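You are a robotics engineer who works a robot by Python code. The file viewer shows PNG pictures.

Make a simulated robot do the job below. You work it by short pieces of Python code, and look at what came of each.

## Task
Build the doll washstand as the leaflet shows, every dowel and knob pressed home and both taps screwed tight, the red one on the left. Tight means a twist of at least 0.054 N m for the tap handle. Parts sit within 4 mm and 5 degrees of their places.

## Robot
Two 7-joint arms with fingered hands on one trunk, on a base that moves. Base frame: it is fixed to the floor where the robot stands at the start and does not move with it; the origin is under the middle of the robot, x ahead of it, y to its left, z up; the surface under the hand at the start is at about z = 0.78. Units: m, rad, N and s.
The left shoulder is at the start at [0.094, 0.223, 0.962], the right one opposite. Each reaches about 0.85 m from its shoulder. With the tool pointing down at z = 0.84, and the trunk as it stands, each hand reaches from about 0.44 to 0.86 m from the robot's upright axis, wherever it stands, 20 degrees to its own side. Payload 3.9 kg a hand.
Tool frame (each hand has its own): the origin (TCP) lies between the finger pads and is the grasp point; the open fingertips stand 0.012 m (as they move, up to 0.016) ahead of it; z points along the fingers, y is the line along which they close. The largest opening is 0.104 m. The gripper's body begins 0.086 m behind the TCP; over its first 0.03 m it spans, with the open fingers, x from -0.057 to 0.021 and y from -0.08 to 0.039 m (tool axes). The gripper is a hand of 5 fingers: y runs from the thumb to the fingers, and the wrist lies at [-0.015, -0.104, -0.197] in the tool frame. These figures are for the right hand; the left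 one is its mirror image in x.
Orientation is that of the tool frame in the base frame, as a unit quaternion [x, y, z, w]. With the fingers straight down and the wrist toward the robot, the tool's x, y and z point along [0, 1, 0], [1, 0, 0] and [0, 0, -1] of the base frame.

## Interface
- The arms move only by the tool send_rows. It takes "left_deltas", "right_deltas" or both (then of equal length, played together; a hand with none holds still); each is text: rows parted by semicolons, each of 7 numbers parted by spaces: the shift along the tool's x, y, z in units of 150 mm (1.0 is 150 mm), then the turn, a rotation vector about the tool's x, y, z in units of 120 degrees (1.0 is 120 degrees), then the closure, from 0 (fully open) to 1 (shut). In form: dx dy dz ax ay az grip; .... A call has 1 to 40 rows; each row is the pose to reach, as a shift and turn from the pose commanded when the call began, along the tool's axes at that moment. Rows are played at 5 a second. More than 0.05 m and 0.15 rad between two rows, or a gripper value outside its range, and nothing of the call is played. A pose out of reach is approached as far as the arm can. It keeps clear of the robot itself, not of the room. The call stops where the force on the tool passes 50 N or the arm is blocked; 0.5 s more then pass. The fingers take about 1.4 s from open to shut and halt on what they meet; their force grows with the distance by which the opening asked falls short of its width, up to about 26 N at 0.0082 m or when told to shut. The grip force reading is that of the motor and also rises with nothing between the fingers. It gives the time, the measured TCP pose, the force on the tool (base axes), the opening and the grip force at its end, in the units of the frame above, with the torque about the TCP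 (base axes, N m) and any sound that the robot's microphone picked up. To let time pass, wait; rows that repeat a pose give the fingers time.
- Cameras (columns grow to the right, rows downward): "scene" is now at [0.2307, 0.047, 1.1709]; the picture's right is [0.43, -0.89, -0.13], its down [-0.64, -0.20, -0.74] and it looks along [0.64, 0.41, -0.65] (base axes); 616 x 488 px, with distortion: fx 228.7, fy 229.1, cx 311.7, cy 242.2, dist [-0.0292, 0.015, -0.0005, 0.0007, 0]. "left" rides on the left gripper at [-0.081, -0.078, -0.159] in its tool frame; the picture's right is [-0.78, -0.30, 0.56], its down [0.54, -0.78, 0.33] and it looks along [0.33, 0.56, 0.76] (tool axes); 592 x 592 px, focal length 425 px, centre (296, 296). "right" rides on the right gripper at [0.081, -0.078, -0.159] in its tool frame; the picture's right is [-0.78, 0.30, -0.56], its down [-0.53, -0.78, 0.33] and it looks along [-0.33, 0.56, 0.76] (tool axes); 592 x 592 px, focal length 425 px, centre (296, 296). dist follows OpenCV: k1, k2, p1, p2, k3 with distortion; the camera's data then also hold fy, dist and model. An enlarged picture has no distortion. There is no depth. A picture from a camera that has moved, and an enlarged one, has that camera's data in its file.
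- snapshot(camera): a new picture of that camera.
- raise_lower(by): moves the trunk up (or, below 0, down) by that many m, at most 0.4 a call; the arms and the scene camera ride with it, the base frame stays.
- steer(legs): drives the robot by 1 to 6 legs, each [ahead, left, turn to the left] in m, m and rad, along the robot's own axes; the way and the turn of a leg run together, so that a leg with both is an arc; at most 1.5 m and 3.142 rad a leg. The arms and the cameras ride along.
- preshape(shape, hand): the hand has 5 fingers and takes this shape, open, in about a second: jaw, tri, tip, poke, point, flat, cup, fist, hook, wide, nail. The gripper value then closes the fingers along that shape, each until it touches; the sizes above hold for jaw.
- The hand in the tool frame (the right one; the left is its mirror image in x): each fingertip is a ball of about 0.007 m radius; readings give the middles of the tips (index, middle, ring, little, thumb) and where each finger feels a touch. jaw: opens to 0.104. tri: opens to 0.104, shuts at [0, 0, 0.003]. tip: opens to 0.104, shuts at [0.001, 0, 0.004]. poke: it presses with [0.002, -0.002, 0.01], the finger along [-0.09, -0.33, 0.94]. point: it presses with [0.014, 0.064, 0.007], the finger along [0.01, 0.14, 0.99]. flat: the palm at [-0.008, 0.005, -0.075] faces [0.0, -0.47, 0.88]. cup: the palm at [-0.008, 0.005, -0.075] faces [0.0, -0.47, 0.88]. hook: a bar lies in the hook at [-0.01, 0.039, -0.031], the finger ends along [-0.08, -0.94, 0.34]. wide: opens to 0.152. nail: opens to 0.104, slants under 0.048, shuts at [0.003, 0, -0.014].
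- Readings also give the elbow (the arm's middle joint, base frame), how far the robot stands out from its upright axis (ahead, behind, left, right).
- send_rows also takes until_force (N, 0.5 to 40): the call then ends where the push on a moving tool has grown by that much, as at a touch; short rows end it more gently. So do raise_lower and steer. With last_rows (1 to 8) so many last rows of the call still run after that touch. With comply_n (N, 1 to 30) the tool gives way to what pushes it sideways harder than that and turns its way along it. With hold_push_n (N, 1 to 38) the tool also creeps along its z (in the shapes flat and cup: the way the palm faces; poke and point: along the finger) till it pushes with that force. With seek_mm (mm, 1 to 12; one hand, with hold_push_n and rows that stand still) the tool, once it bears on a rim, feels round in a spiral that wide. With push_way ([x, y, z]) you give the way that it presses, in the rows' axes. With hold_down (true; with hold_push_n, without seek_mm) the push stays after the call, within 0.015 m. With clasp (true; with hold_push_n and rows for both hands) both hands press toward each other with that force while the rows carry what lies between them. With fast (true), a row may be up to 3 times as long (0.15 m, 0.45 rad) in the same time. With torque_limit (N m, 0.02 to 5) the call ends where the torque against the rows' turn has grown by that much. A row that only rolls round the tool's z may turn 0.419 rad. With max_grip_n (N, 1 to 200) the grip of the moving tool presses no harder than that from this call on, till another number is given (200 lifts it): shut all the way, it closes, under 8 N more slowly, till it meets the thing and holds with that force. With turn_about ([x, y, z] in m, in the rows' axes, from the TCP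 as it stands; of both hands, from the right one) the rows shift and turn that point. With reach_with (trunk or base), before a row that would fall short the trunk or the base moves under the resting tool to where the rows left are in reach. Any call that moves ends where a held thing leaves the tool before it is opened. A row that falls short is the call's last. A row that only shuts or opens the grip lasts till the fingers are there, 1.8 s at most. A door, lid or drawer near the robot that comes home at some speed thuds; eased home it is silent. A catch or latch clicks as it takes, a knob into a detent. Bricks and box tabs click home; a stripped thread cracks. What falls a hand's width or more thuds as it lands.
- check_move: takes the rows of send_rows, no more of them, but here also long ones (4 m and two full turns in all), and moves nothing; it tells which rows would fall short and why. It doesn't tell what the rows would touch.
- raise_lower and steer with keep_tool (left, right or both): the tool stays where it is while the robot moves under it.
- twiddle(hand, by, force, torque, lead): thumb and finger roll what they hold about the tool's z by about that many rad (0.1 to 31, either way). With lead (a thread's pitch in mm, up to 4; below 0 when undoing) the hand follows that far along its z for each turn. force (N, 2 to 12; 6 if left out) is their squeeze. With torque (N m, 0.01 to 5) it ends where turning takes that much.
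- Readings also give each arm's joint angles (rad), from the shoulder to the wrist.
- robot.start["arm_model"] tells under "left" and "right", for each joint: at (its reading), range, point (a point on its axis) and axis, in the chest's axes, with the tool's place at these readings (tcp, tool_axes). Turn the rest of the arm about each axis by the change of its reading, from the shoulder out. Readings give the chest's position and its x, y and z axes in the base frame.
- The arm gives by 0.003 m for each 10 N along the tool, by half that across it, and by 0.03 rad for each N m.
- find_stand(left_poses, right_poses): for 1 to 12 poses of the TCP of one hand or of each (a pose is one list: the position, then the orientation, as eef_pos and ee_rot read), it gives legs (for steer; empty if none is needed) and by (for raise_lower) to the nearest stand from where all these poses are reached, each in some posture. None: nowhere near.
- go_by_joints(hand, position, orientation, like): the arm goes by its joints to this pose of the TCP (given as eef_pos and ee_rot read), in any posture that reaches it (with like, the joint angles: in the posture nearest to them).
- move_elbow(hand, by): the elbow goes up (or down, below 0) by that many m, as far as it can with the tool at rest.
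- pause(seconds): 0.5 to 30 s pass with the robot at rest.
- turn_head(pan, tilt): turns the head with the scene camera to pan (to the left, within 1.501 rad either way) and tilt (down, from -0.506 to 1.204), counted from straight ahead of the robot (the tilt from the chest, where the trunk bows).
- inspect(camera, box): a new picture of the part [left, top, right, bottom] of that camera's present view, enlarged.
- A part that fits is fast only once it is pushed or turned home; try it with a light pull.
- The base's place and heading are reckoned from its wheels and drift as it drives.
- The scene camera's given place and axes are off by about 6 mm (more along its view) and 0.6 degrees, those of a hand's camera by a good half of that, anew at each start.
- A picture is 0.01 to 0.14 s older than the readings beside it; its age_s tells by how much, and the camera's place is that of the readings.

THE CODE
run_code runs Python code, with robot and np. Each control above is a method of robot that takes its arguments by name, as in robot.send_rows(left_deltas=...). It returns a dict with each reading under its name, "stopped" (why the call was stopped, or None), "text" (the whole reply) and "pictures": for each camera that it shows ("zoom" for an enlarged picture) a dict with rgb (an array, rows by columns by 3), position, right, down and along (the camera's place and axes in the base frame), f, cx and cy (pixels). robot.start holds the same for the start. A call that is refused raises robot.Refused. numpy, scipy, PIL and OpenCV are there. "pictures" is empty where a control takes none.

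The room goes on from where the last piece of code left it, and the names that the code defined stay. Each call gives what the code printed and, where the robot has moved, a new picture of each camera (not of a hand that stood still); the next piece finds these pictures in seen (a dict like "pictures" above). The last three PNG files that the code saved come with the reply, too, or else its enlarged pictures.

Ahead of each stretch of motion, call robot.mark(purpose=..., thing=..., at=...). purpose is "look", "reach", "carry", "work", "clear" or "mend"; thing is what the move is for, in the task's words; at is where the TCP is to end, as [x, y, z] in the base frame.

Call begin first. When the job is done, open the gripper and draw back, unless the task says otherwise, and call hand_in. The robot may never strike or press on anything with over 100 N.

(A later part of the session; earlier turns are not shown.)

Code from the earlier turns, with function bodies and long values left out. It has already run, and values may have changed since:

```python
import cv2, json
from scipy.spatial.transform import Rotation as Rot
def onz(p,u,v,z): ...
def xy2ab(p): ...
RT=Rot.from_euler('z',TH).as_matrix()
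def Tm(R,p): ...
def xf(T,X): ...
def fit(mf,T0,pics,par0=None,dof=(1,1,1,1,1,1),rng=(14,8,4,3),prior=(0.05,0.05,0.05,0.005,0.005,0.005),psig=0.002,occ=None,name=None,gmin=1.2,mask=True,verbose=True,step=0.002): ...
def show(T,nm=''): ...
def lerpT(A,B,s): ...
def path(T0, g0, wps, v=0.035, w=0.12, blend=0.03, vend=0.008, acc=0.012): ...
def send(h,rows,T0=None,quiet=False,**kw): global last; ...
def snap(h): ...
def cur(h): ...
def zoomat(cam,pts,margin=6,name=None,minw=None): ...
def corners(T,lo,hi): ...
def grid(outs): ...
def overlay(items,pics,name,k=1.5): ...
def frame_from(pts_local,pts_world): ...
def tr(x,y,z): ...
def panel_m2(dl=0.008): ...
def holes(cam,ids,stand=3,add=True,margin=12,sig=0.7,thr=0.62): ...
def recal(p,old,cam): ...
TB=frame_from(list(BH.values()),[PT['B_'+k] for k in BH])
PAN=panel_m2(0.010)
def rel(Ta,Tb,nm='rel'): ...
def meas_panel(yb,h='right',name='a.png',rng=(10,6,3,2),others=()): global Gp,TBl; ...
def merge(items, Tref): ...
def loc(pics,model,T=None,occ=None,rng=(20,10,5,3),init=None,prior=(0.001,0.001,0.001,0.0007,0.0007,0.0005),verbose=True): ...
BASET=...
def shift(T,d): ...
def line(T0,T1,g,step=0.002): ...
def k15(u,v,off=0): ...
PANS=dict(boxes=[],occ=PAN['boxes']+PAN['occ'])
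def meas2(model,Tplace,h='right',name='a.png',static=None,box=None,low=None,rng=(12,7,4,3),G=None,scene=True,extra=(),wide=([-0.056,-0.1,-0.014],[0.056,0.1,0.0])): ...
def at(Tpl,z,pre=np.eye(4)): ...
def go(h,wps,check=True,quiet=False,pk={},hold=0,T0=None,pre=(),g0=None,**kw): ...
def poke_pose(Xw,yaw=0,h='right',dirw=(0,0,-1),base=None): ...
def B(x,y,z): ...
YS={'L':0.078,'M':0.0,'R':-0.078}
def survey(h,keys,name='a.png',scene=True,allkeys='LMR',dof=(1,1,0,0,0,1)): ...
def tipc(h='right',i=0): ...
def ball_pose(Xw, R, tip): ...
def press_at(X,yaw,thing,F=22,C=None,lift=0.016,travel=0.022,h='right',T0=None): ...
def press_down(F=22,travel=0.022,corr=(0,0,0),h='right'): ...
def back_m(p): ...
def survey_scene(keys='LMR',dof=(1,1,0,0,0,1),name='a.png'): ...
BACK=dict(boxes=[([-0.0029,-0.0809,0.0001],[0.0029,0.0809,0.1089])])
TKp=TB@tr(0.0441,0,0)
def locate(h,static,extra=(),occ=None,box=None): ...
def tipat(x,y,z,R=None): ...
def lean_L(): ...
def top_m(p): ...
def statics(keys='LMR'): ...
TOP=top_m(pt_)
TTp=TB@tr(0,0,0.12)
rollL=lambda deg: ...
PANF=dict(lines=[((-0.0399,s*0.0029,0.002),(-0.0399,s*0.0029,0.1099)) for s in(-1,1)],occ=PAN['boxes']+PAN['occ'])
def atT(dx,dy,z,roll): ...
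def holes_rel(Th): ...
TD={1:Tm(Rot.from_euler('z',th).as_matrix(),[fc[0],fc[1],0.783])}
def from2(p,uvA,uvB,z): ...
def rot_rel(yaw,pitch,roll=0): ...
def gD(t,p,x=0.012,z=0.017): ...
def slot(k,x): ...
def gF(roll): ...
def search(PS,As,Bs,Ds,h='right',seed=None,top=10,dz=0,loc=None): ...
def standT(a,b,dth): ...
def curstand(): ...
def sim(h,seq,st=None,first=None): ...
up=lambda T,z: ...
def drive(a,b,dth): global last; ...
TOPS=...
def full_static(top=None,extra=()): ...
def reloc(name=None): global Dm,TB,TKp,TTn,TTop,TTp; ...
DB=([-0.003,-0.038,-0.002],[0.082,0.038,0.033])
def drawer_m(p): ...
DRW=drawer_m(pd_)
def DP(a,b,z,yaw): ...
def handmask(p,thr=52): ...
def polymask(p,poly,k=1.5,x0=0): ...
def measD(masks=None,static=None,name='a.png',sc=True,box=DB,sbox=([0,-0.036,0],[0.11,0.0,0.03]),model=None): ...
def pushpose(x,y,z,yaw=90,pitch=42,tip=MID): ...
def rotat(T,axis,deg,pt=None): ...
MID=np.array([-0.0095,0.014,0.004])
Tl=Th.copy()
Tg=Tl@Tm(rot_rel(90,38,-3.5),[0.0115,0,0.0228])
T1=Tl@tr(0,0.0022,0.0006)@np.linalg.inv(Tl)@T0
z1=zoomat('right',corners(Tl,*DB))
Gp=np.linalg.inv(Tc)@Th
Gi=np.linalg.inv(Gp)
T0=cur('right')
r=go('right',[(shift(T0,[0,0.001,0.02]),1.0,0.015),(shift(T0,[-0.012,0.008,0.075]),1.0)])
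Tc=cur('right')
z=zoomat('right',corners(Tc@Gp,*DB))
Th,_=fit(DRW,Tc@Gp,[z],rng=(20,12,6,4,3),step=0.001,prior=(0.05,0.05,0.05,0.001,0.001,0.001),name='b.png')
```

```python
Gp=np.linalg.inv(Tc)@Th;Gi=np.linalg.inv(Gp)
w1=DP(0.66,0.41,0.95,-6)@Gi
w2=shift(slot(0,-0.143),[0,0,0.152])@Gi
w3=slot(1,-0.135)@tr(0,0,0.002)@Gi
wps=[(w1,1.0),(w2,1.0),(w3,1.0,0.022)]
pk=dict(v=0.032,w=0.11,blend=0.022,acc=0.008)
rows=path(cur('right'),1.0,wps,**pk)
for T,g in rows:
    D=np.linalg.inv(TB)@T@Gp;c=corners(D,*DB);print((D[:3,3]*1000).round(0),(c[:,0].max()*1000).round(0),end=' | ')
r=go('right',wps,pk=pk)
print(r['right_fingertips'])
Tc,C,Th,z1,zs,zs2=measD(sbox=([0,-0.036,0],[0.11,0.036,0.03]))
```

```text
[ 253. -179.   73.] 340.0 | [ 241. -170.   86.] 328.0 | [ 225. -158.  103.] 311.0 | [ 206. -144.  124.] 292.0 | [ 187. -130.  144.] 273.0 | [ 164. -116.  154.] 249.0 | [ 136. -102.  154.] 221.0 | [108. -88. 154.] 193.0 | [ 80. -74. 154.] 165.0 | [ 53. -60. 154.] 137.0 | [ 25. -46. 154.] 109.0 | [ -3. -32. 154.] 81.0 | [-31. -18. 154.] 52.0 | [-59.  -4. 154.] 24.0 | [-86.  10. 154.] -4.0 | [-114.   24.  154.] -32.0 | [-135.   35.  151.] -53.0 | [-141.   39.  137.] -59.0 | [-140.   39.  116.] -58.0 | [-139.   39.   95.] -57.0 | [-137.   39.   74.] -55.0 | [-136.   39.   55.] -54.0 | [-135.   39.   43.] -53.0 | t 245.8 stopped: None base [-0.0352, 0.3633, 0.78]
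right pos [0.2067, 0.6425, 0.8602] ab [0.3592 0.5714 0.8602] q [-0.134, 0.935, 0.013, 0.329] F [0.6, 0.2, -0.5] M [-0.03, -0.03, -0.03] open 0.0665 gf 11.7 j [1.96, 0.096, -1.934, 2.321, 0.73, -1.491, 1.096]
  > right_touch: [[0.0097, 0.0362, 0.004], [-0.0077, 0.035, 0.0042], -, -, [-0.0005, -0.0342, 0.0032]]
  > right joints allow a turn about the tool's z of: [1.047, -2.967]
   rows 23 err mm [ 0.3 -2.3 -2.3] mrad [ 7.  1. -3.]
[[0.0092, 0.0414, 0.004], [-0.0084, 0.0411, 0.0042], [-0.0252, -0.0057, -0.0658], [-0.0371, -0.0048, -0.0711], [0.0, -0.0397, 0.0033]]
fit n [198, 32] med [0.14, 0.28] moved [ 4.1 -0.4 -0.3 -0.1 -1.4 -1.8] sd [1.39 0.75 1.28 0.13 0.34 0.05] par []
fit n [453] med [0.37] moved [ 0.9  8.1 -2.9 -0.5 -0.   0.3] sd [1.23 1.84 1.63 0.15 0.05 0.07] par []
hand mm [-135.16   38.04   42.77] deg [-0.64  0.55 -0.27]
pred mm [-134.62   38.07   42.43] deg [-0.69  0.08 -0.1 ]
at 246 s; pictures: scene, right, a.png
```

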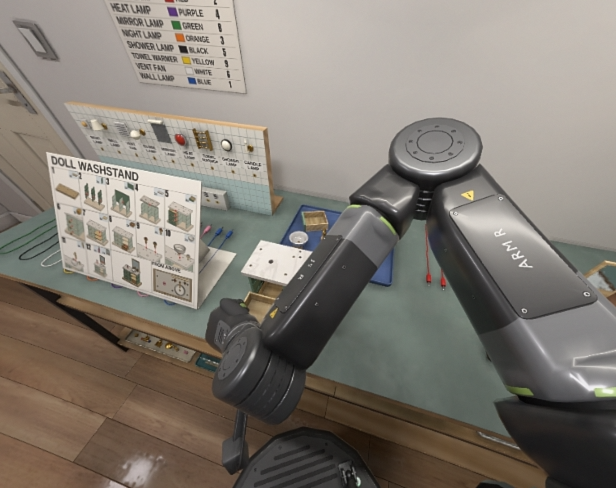

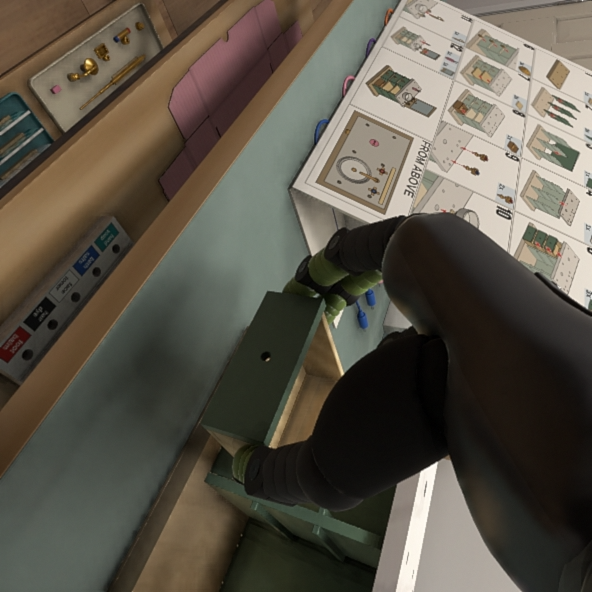

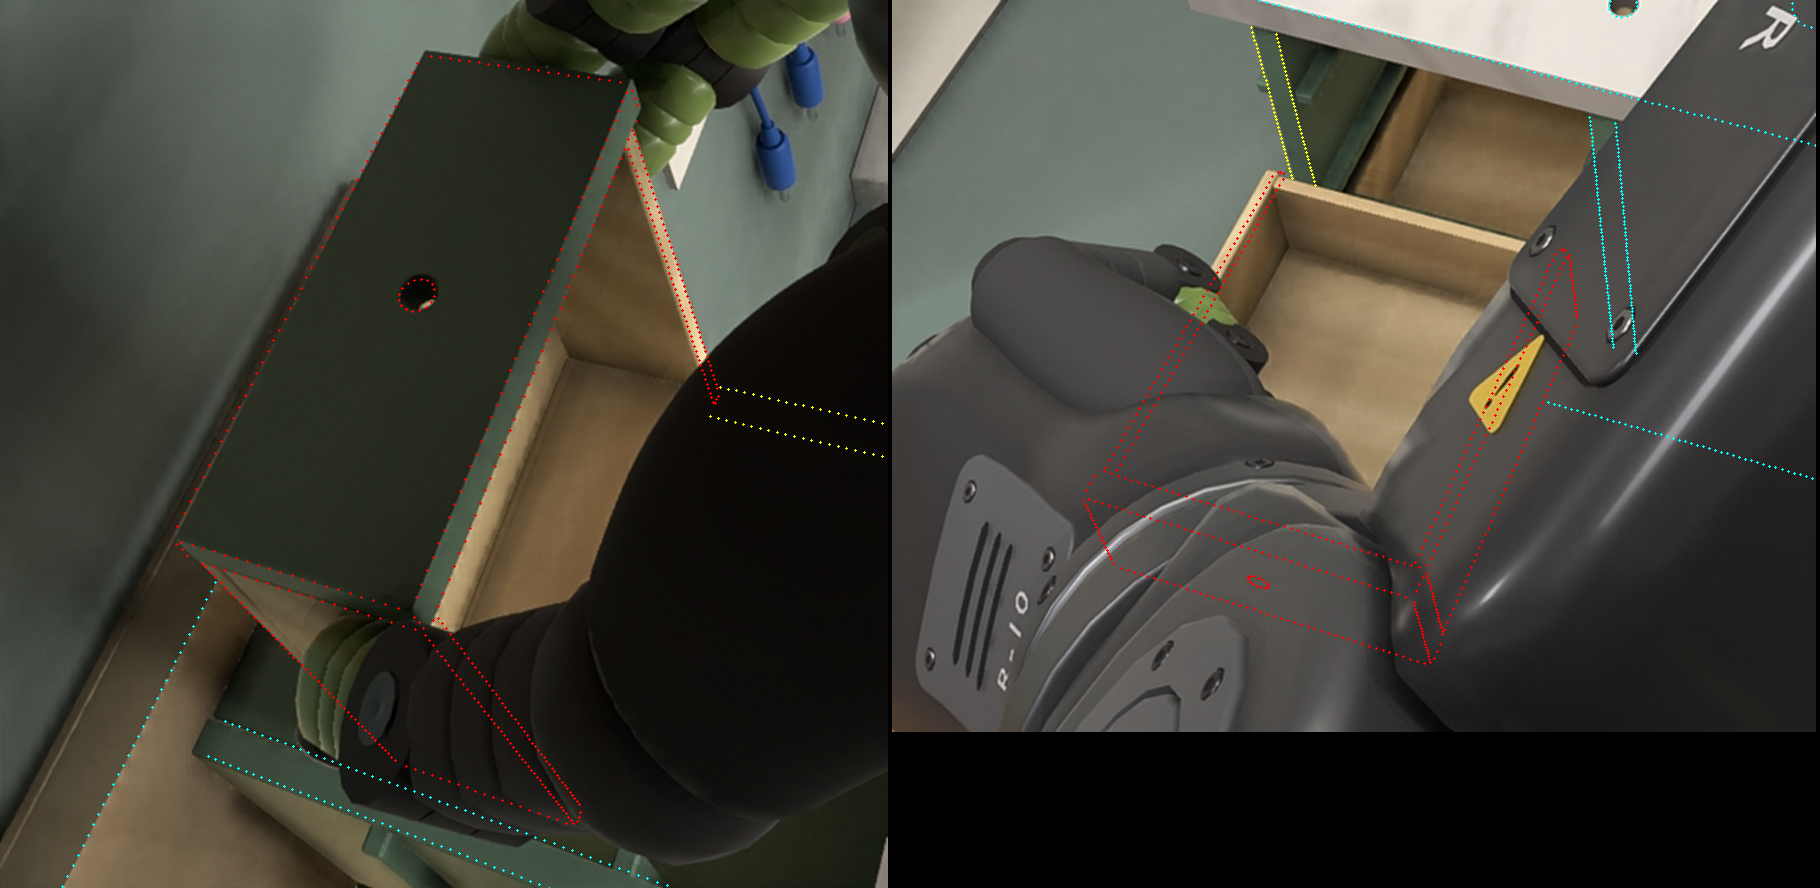

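```python
TOPB=dict(boxes=TOP['boxes'],circles=TOPS['circles'])
PANB=dict(boxes=PAN['boxes'],occ=PAN['occ'])
STh=merge([(TB,BASET),(TKp,dict(occ=BACK['boxes'])),(TB@tr(0,YS['M'],0),PANB),(TB@tr(0,YS['L'],0),PANS),(TB@tr(0,YS['R'],0),PANS),(TTp,TOPB)],TB)
STl=merge([(TB,BASET),(TB@tr(0,YS['L'],0),PANF),(TB@tr(0,YS['M'],0),PANS),(TTp,TOPS)],TB)
def armmask(p,thr=14):
    im=p['rgb'].astype(int);g=(im.max(2)-im.min(2)<thr)&(im.max(2)<150)
    m=cv2.morphologyEx(g.astype(np.uint8),cv2.MORPH_OPEN,np.ones((13,13),np.uint8));m=cv2.morphologyEx(m,cv2.MORPH_CLOSE,np.ones((45,45),np.uint8))
    q=dict(p);q['mask']=cv2.dilate(m,np.ones((13,13),np.uint8))>0;return q
def measJ(model=DRW,box=DB,sth=None,stl=None,hb=([-0.056,-0.06,-0.014],[0.056,0.06,0.12]),sb=([-0.056,0.0,-0.014],[0.056,0.1,0.12]),s2=([0.03,-0.01,0],[0.11,0.045,0.03]),name='a.png',scene=True):
    sth=sth or STh;stl=stl or STl
    Tc=cur('right');Tg=Tc@Gp
    zw=zoomat('right',corners(TB,*hb));z1=zoomat('right',corners(Tg,*box))
    (zw,z1),C=loc([zw,z1],sth,occ=[(Tg,model)],rng=(14,8,4,3))
    Th,_=fit(model,C@Tg,[z1],rng=(10,6,3),step=0.001,prior=(0.05,0.05,0.05,0.0004,0.0004,0.0004),occ=[(TB,sth)]);rel(TB,C@Tg,'pred');rel(TB,Th,'hand')
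    if not scene:
        overlay([(Th,model),(TB,sth)],[zw,z1],name);return Tc,C,Th
    zs=armmask(zoomat('scene',corners(TB,*sb)));zs2=armmask(zoomat('scene',corners(Th,*s2)))
    (zs,zs2),Cs=loc([zs,zs2],stl,occ=[(Th,model)],rng=(8,5,3))
    Th,_=fit(model,Th,[z1,zs2],rng=(10,6,3),step=0.001,prior=(0.05,0.05,0.05,0.002,0.002,0.002),occ=[(TB,sth)]);D=rel(TB,Th,'both')
    print('rear',(xf(D,np.array([[0.0795,0,0]]))[0]*1000).round(2))
    overlay([(Th,model),(TB,sth)],[zw,z1,zs,zs2],name,k=1.4)
    return Tc,C,Th
Tc,C,Th=measJ()
```

```text
fit n [410, 156] med [0.15, 0.3] moved [ 3.  -0.6 -0.8 -0.2 -1.9 -1.7] sd [0.53 0.58 0.82 0.1  0.03 0.04] par []
fit n [454] med [0.38] moved [ 1.   8.4 -2.7 -0.6 -0.   0.4] sd [1.24 1.83 1.65 0.15 0.05 0.07] par []
pred mm [-134.53   38.53   42.42] deg [-0.62  0.09 -0.07]
hand mm [-135.12   38.49   42.78] deg [-0.57  0.57 -0.23]
fit n [295, 97] med [0.09, 0.09] moved [ 0.2 -3.   6.1  0.8  0.2  0.1] sd [0.93 0.97 1.01 0.26 0.18 0.26] par []
fit n [464, 29] med [0.39, 4.02] moved [ 1.3  2.9  3.9 -0.1  0.   0. ] sd [1.24 1.89 1.86 0.16 0.05 0.07] par []
both mm [-135.23   38.49   42.8 ] deg [-0.49  0.74 -0.01]
rear [-55.73  38.48  41.77]
at 246 s; pictures: a.png
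```

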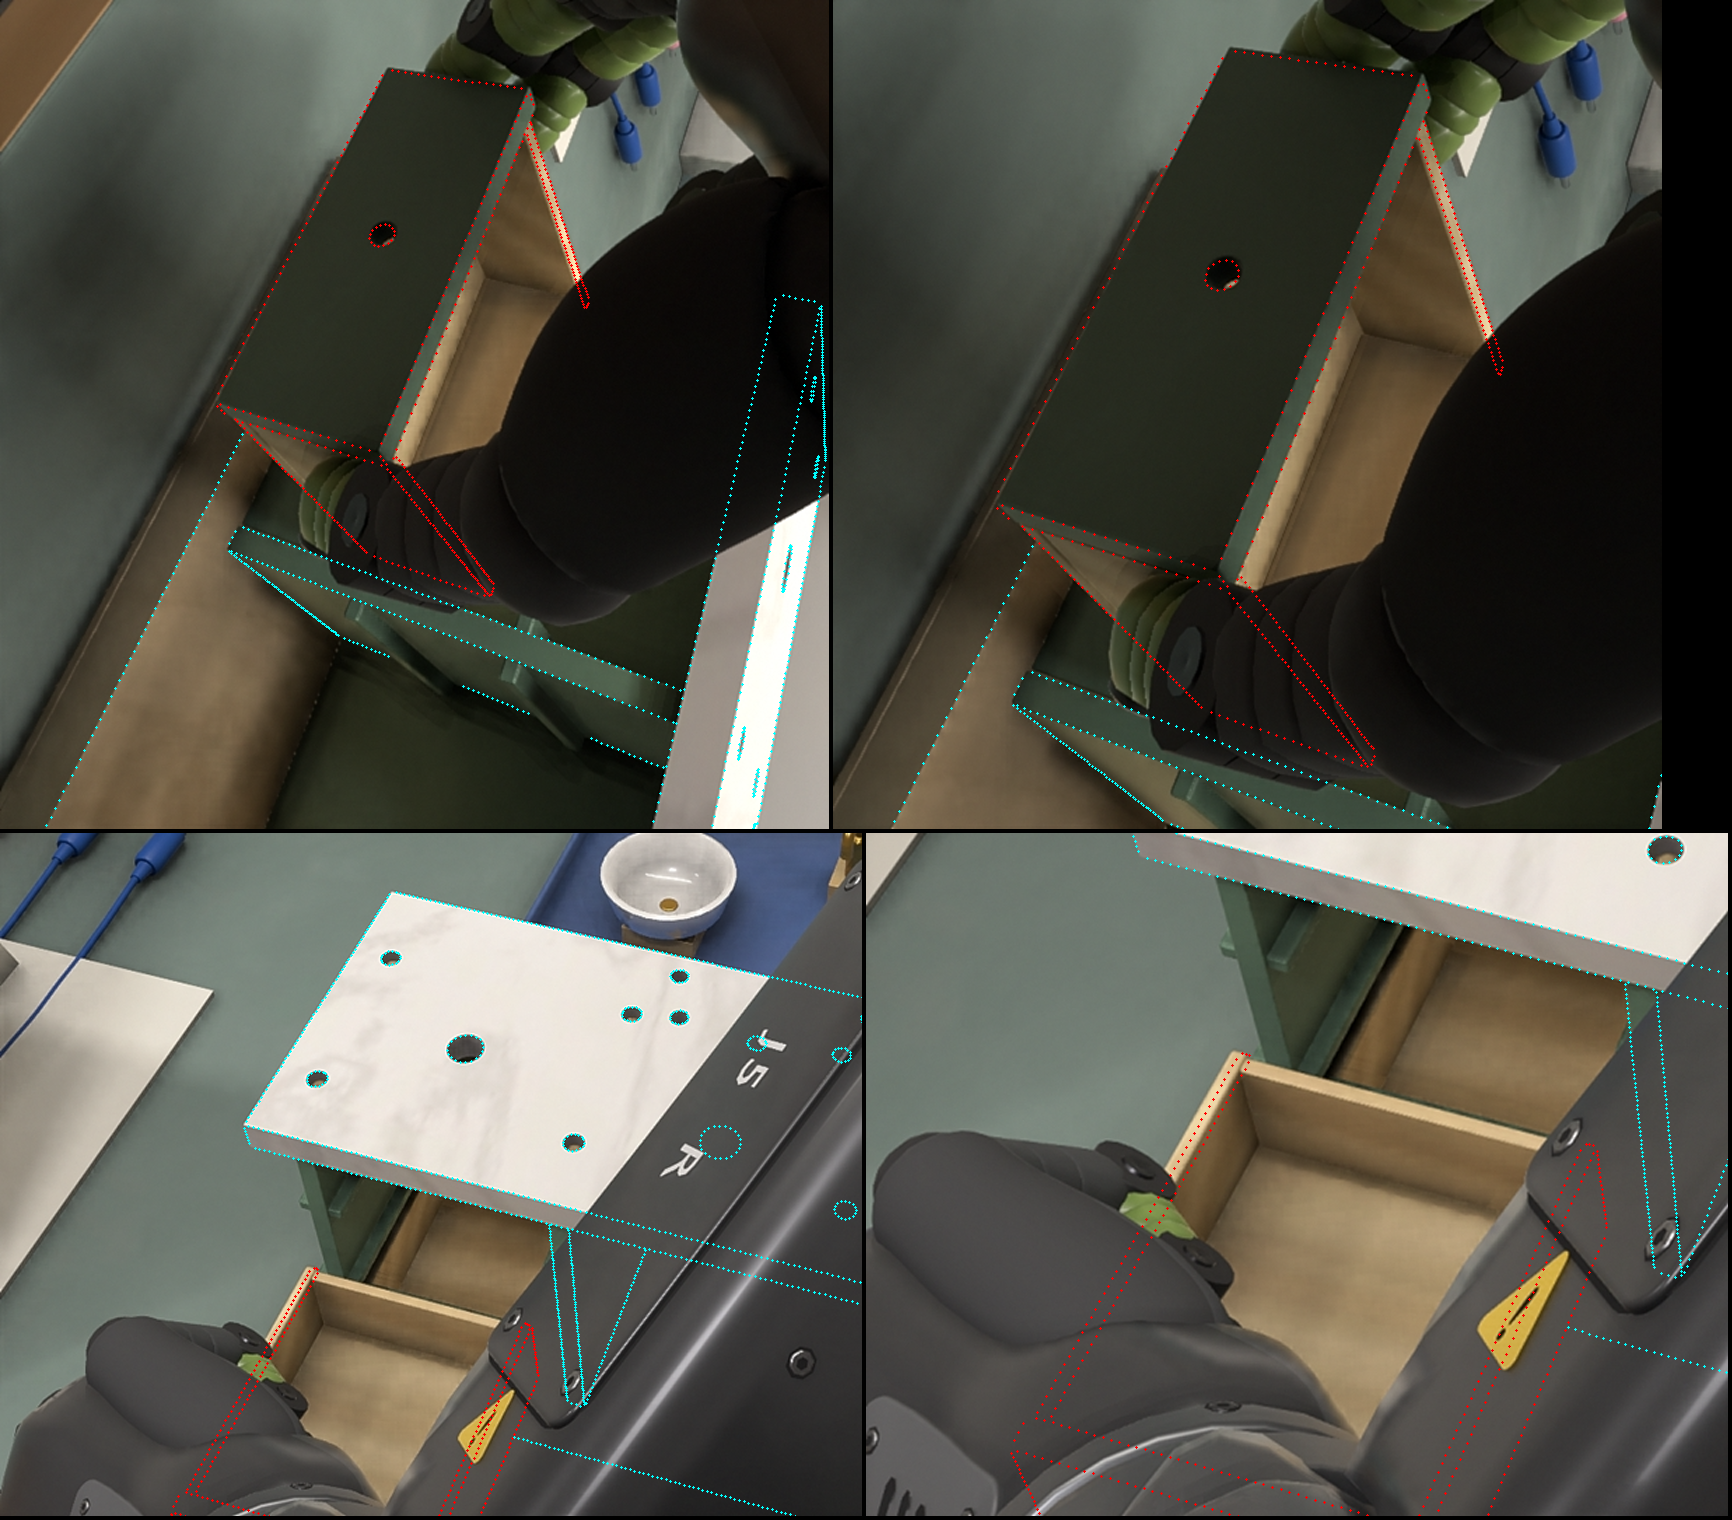

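```python
def drw(s):
    s=float(s);f=lambda v:list(np.array(v)*s)
    return dict(boxes=[(f(a),f(b)) for a,b in DRW0['boxes']],lines=[(f(a),f(b)) for a,b in DRW0['lines']],occ=[(f(a),f(b)) for a,b in DRW0['occ']],circles=[(f(c),n,r*s) for c,n,r in DRW0['circles']])
if 'DRW0' not in globals(): DRW0=DRW
DRW=drw(1.013)
Tc,C,Th=measJ(model=DRW)
```

```text
fit n [410, 156] med [0.15, 0.28] moved [ 3.  -0.6 -0.9 -0.2 -1.9 -1.7] sd [0.53 0.57 0.82 0.1  0.03 0.04] par []
fit n [449] med [0.38] moved [ 0.9  8.3 -2.8  1.3  0.9 -0.9] sd [1.23 1.83 1.7  0.16 0.05 0.07] par []
pred mm [-134.54   38.52   42.42] deg [-0.63  0.09 -0.06]
hand mm [-133.24   39.43   41.46] deg [-0.58  0.57 -0.23]
fit n [305, 101] med [0.08, 0.08] moved [ 0.2 -3.   6.1  0.8  0.2  0.1] sd [0.91 0.96 0.95 0.27 0.18 0.26] par []
fit n [454, 27] med [0.39, 0.46] moved [ 1.7  2.7  4.2 -0.   0.  -0. ] sd [1.19 1.81 1.58 0.16 0.05 0.07] par []
both mm [-133.25   39.46   41.44] deg [-0.48  0.73  0.01]
rear [-53.76  39.48  40.43]
at 246 s; pictures: a.png
```

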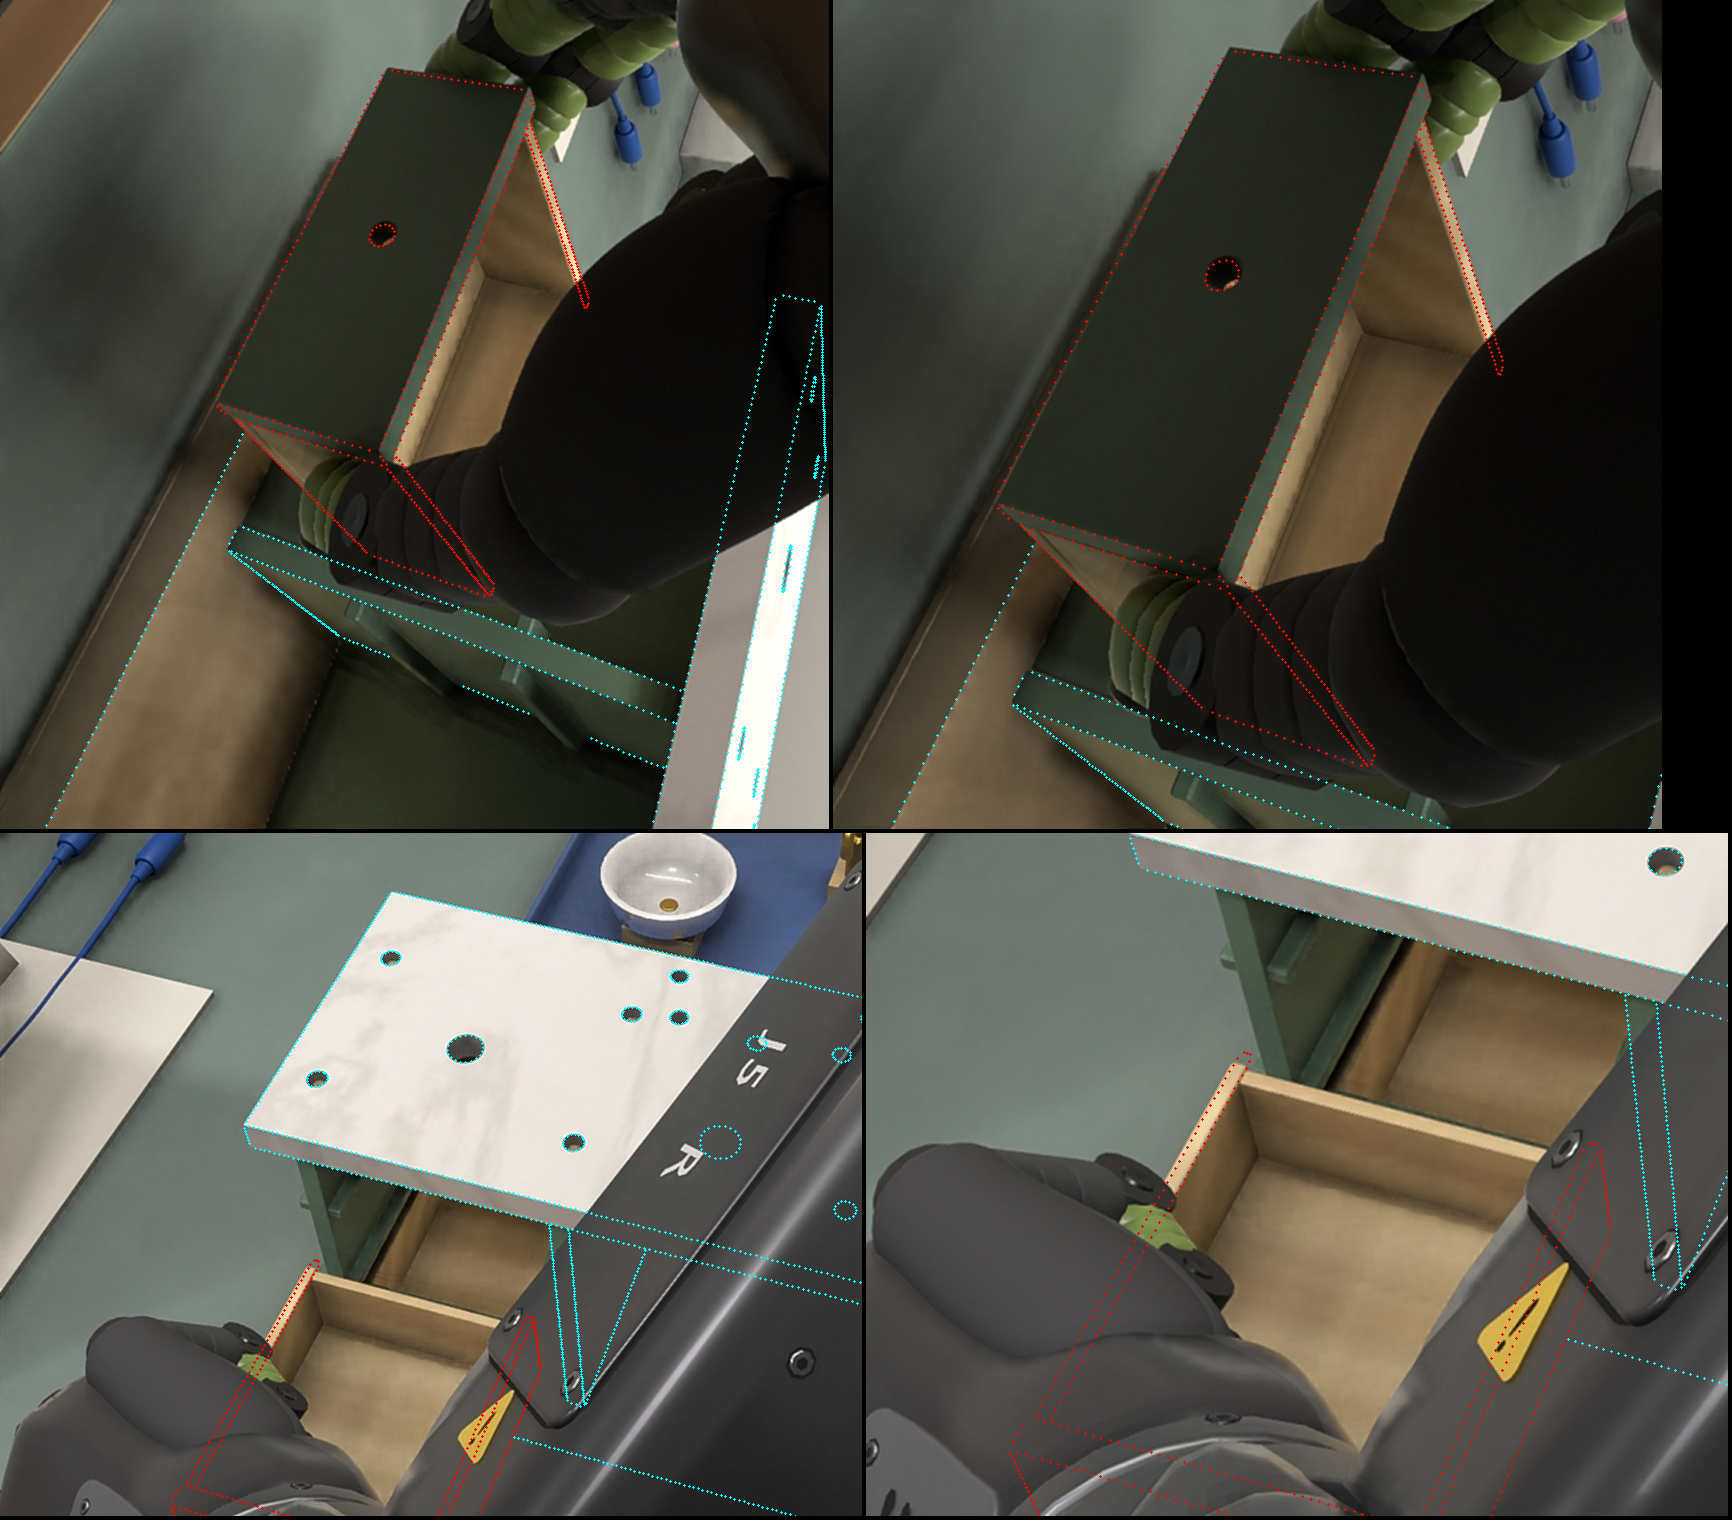

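```python
def drw(s,L=0.0780):
    m=dict(boxes=[([0,-0.035*s,0],[0.0059*s,0.035*s,0.03*s])],lines=[],occ=[],circles=[((0,0,0.015*s),(1,0,0),0.0023)])
    f=lambda v:[L if abs(v[0]-0.0795)<1e-6 else (L-(0.0795-v[0]) if v[0]>0.07 else v[0]*s),v[1]*s,v[2]*s]
    m['lines']=[(f(a),f(b)) for a,b in DRW0['lines']];m['occ']=[(f(a),f(b)) for a,b in DRW0['occ']];return m
DRW=drw(1.012)
Gp=np.linalg.inv(C@Tc)@Th;Gi=np.linalg.inv(Gp)
T0=C@cur('right')
Ta=slot(1,-0.124)@tr(0,0,0.0003)@Gi;Tb=slot(1,-0.110)@tr(0,0,0.0003)@Gi;Tc_=slot(1,-0.074)@tr(0,0,-0.0008)@Gi
r=send('right',line(T0,Ta,1.0,0.005)+line(Ta,Tb,1.0,0.003)+line(Tb,Tc_,1.0,0.005),T0,until_force=3)
Tc,C,Th=measJ(model=DRW,scene=False)
zs=zoomat('scene',corners(TB,[-0.1,-0.03,-0.014],[0.0,0.1,0.12]),name='s.png')
```

```text
t 249.2 stopped: None base [-0.0352, 0.3633, 0.78]
right pos [0.2628, 0.6585, 0.8588] ab [0.4175 0.573  0.8588] q [-0.132, 0.933, 0.018, 0.335] F [-0.5, -0.1, -0.5] M [0.0, 0.03, 0.01] open 0.0665 gf 12.1 j [1.983, 0.255, -2.0, 2.279, 0.661, -1.337, 0.984]
  > right_touch: [[0.0088, 0.0367, 0.0039], [-0.0083, 0.0355, 0.0053], -, -, [0.0002, -0.034, 0.0034]]
  > right joints allow a turn about the tool's z of: [1.571, -3.142]
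fit n [393, 213] med [0.2, 0.22] moved [ 1.7 -0.5  0.3 -0.3 -0.5 -0.5] sd [0.49 0.65 0.5  0.07 0.02 0.04] par []
fit n [425] med [0.29] moved [-4.6 -7.  -5.6  0.1 -0.1  0. ] sd [1.16 1.81 1.7  0.14 0.05 0.07] par []
pred mm [-74.56  39.79  39.28] deg [ 0.16 -0.12  0.02]
hand mm [-74.44  39.64  39.32] deg [-0.11 -0.52 -0.3 ]
at 249 s; pictures: scene, right, a.png, s.png
```

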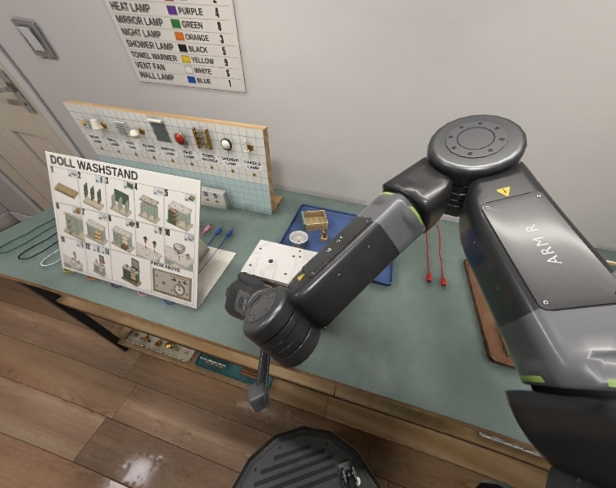

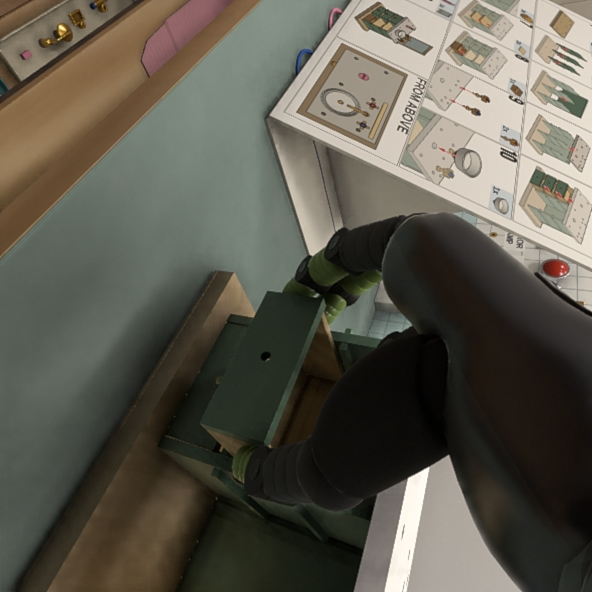

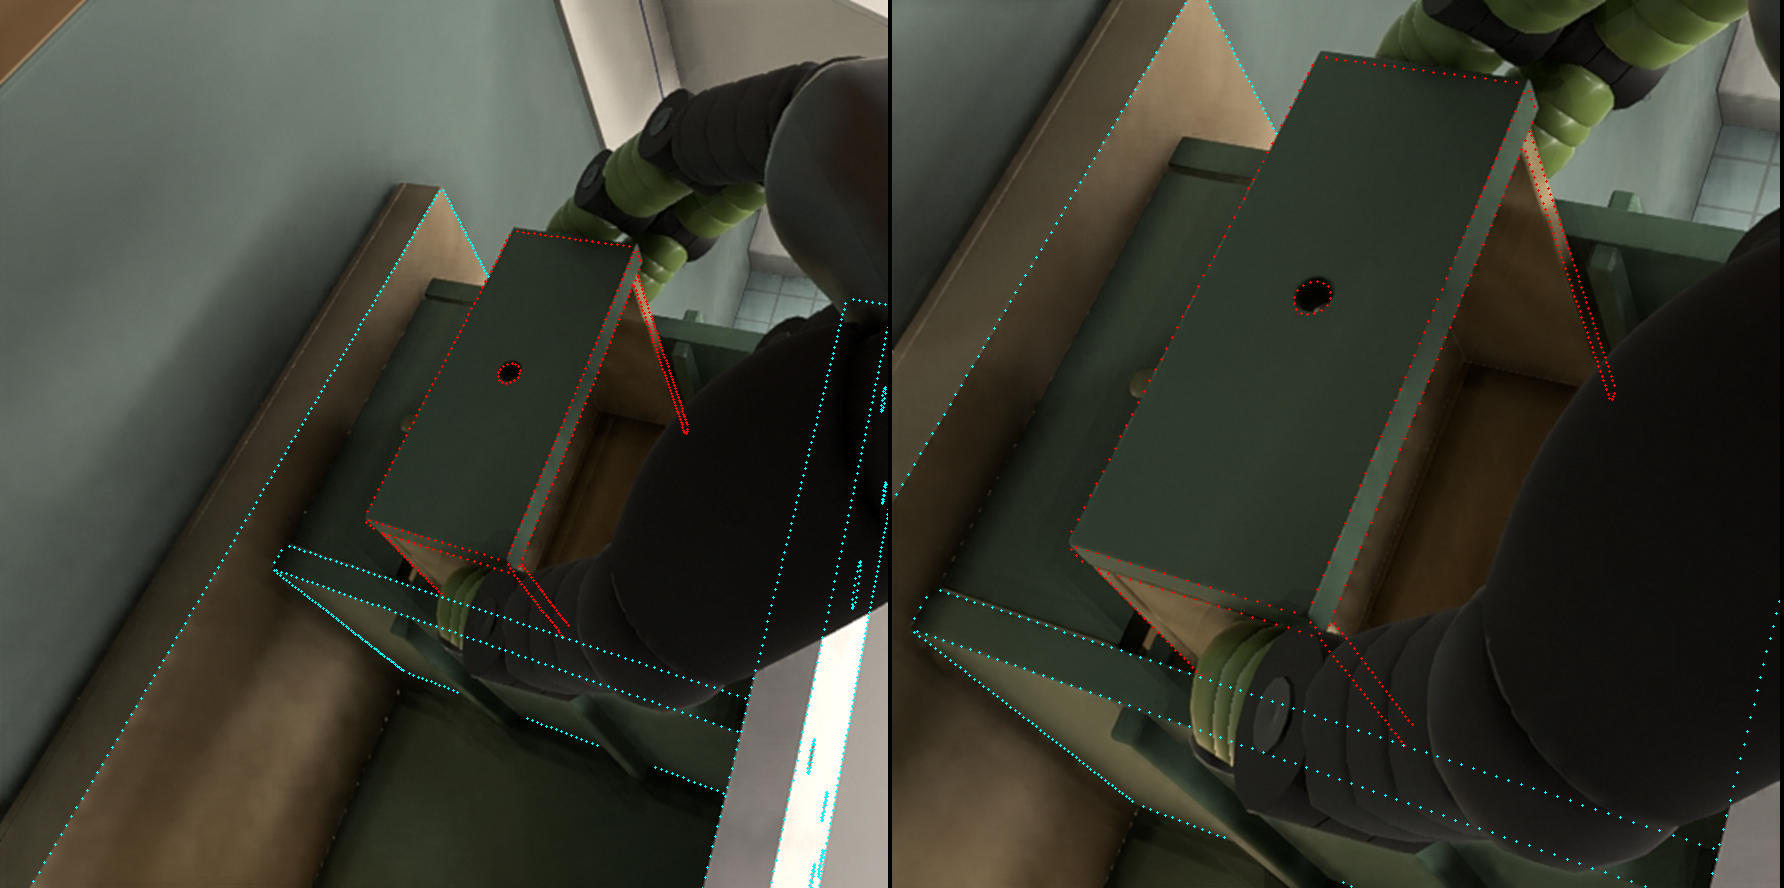

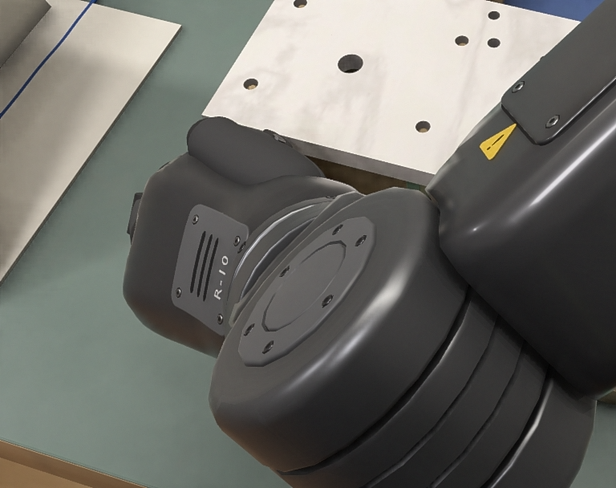

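```python
Ci=np.linalg.inv(C)
for pit in (46,52):
  for yaw in (90,100):
    seq=[pushpose(-0.085,0.039,0.056,yaw,pit,MID),pushpose(-0.039,0.039,0.056,yaw,pit,MID)]
    print(yaw,pit,sim('right',[Ci@t for t in seq]))
for pit in (25,30,35):
    g=gD(90,pit,0.012,0.02)
    print('D1',pit,sim('right',[shift(cur('right'),[-0.03,0,0.12]),up(TD[1]@g,0.12),TD[1]@g,up(TD[1]@g,0.15),up(slot(2,-0.135)@g,0.08),slot(2,-0.135)@g,slot(2,-0.07)@g]))
```

```text
90 46 every row is in reach
100 46 every row is in reach
90 52 every row is in reach
100 52 every row is in reach
D1 25 every row is in reach
D1 30 every row is in reach
D1 35 every row is in reach
at 249 s; pictures: scene
```

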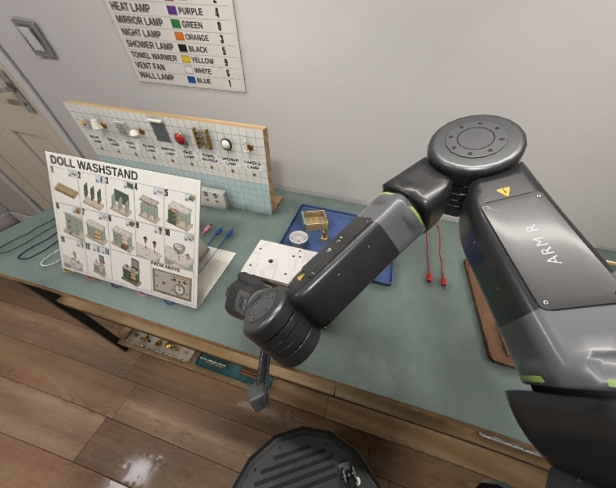

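```python
T0=C@cur('right')
T1=slot(1,-0.070)@tr(0,0.0002,-0.0015)@Gi
r=send('right',line(T0,T1,1.0,0.003),T0,until_force=2,quiet=True);print(r['stopped'],r['right_touch'] if 'right_touch' in r else None)
MID2=np.array([-0.009,0.020,0.004])
robot.mark(purpose='work',thing='second drawer',at=list(map(float,pushpose(-0.04,0.039,0.056,90,50,MID2)[:3,3])))
T0=C@cur('right')
w1=shift(rotat(T0,TB[:3,1],-6),[-0.036,0,-0.004]);w2=pushpose(-0.081,0.039,0.056,90,50,MID2)
r=go('right',[(w1,0.22,0.016),(w2,0.75,0.012)],T0=T0,pre=[(T0,0.22)],pk=dict(blend=0.004))
print(r['right_fingertips'])
zr=zoomat('right',corners(TB,[-0.09,-0.01,-0.014],[-0.03,0.09,0.09]),name='r.png')
```

```text
None [[0.0087, 0.0367, 0.0044], [-0.0078, 0.0357, 0.0043], None, None, [-0.0003, -0.034, 0.0031]]
t 253.7 stopped: None base [-0.0352, 0.3633, 0.78]
right pos [0.2374, 0.6301, 0.8472] ab [0.3859 0.5518 0.8472] q [-0.112, 0.9, 0.051, 0.417] F [-0.2, -0.4, -0.6] M [-0.02, 0.02, -0.01] open 0.024 gf 0.1 j [1.918, 0.058, -2.108, 2.379, 0.48, -1.677, 1.173]
  > right joints allow a turn about the tool's z of: [0.349, -2.618]
   rows 8 err mm [ 0.9 -1.4  0.2] mrad [ 2.  5. -1.]
[[0.0083, 0.0202, 0.0042], [-0.0092, 0.0198, 0.0037], [-0.0257, -0.0066, -0.0551], [-0.0362, -0.0084, -0.0611], [-0.0004, -0.0205, 0.0044]]
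at 254 s; pictures: scene, right, r.png
```

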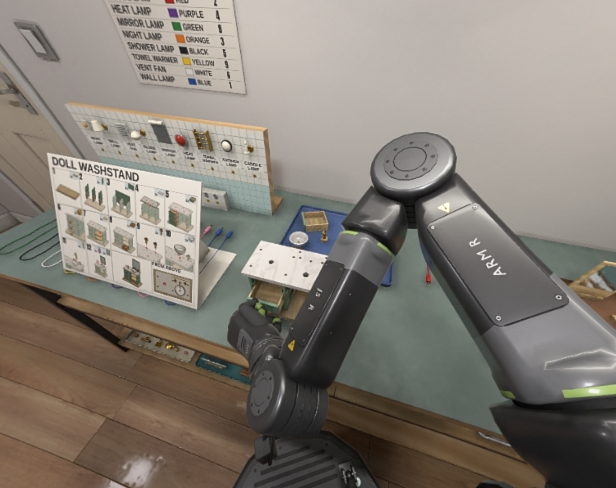

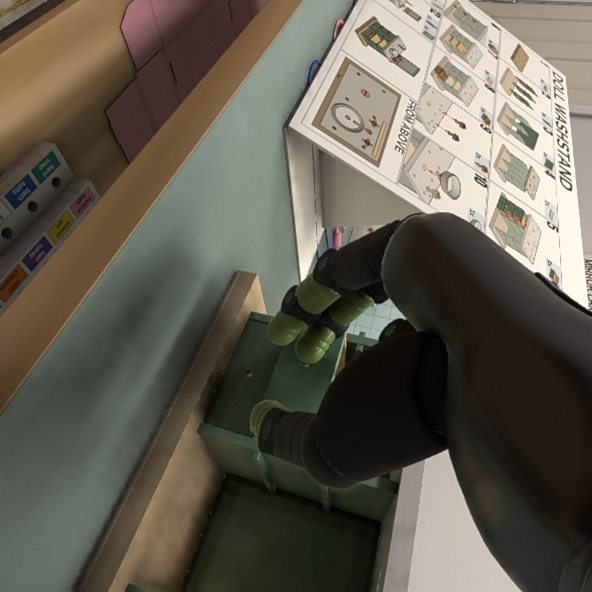

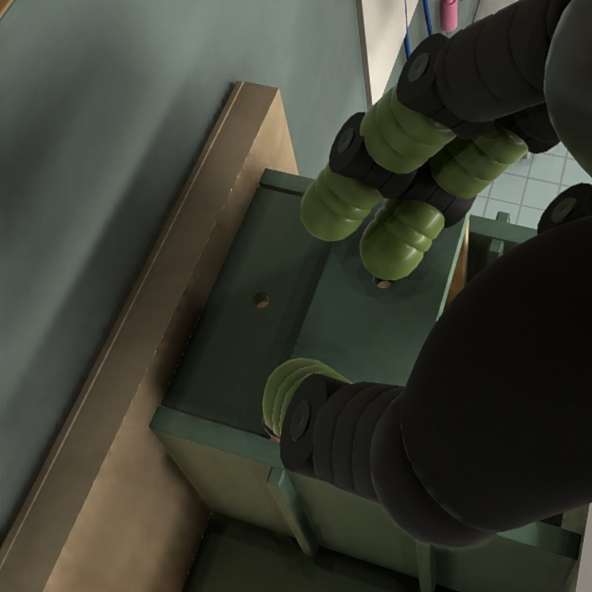

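```python
T0=C@cur('right')
r=send('right',line(T0,pushpose(-0.0402,0.039,0.056,90,50,MID2),0.75,0.005),T0,until_force=2.5)
zr=zoomat('right',corners(TB,[-0.06,-0.01,-0.014],[-0.03,0.09,0.09]),name='r.png')
zs=zoomat('scene',corners(TD[1],*DB),margin=15,name='s.png')
```

```text
t 255.9 stopped: None base [-0.0352, 0.3633, 0.78]
right pos [0.2757, 0.6408, 0.8463] ab [0.4257 0.5527 0.8463] q [-0.111, 0.899, 0.055, 0.42] F [-0.4, 0.2, 0.1] M [-0.01, 0.0, -0.01] open 0.0245 gf 0.1 j [1.869, 0.222, -2.093, 2.353, 0.377, -1.593, 1.026]
  > right joints allow a turn about the tool's z of: [0.524, -2.793]
at 256 s; pictures: scene, right, r.png, s.png
```

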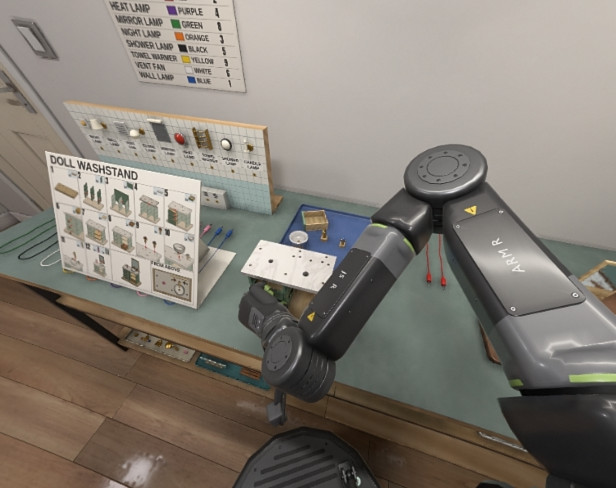

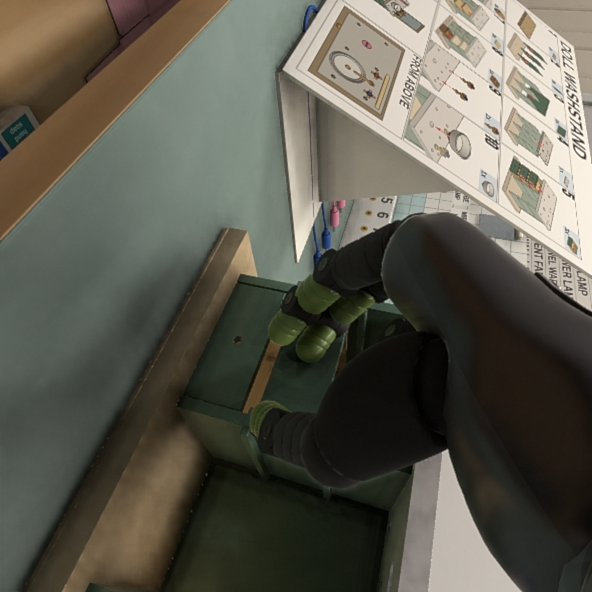

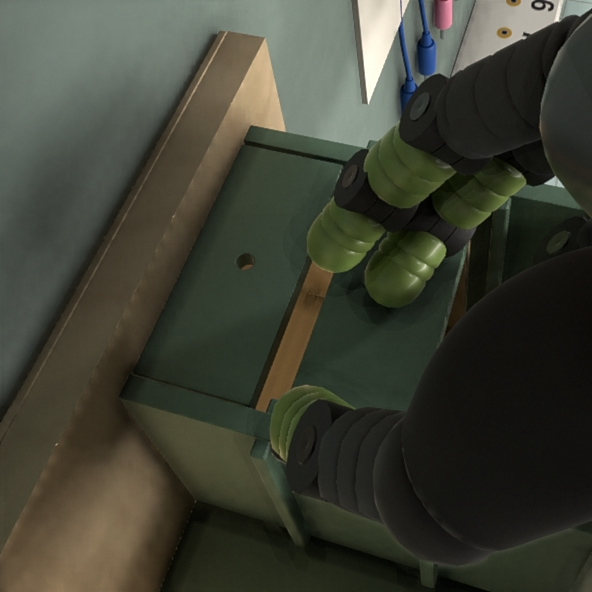

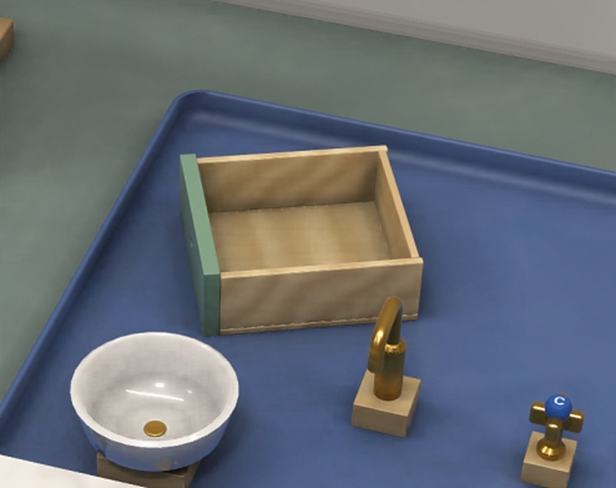

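```python
TD[1][2,3]=0.785
Th,_=fit(DRW,TD[1],[zs],rng=(14,8,4,3),step=0.001,dof=(0,0,1,1,1,0),name='a.png');show(Th);TD[1]=Th
for uv in [(172,105),(120,210),(60,310),(5,410),(200,92),(400,130),(610,172)]:
    print(uv,xy2ab(onz(zs,uv,0.799)))
g1=gD(90,32,0.0125,0.021);Tg=TD[1]@g1
for nm,t in [('index',[0.0085,0.05,0.004]),('middle',[-0.0089,0.05,0.004]),('thumb',[0,-0.051,0.003]),('cam',[0.081,-0.078,-0.159])]: print(nm,xy2ab(xf(Tg,np.array([t]))[0]))
```

```text
fit n [686] med [0.37] moved [ 0.   0.   2.2 -0.3  2.2  0. ] sd [0.   0.   0.95 0.03 0.06 0.  ] par []
 ab [0.7635 0.5926 0.785 ] rpy [  0.     0.   -65.39]
Traceback (most recent call last):
  File "code120", line 4, in <module>
    print(uv,xy2ab(onz(zs,uv,0.799)))
                   ~~~^^^^^^^^^^^^^
TypeError: onz() missing 1 required positional argument: 'z'
at 256 s; pictures: a.png
```

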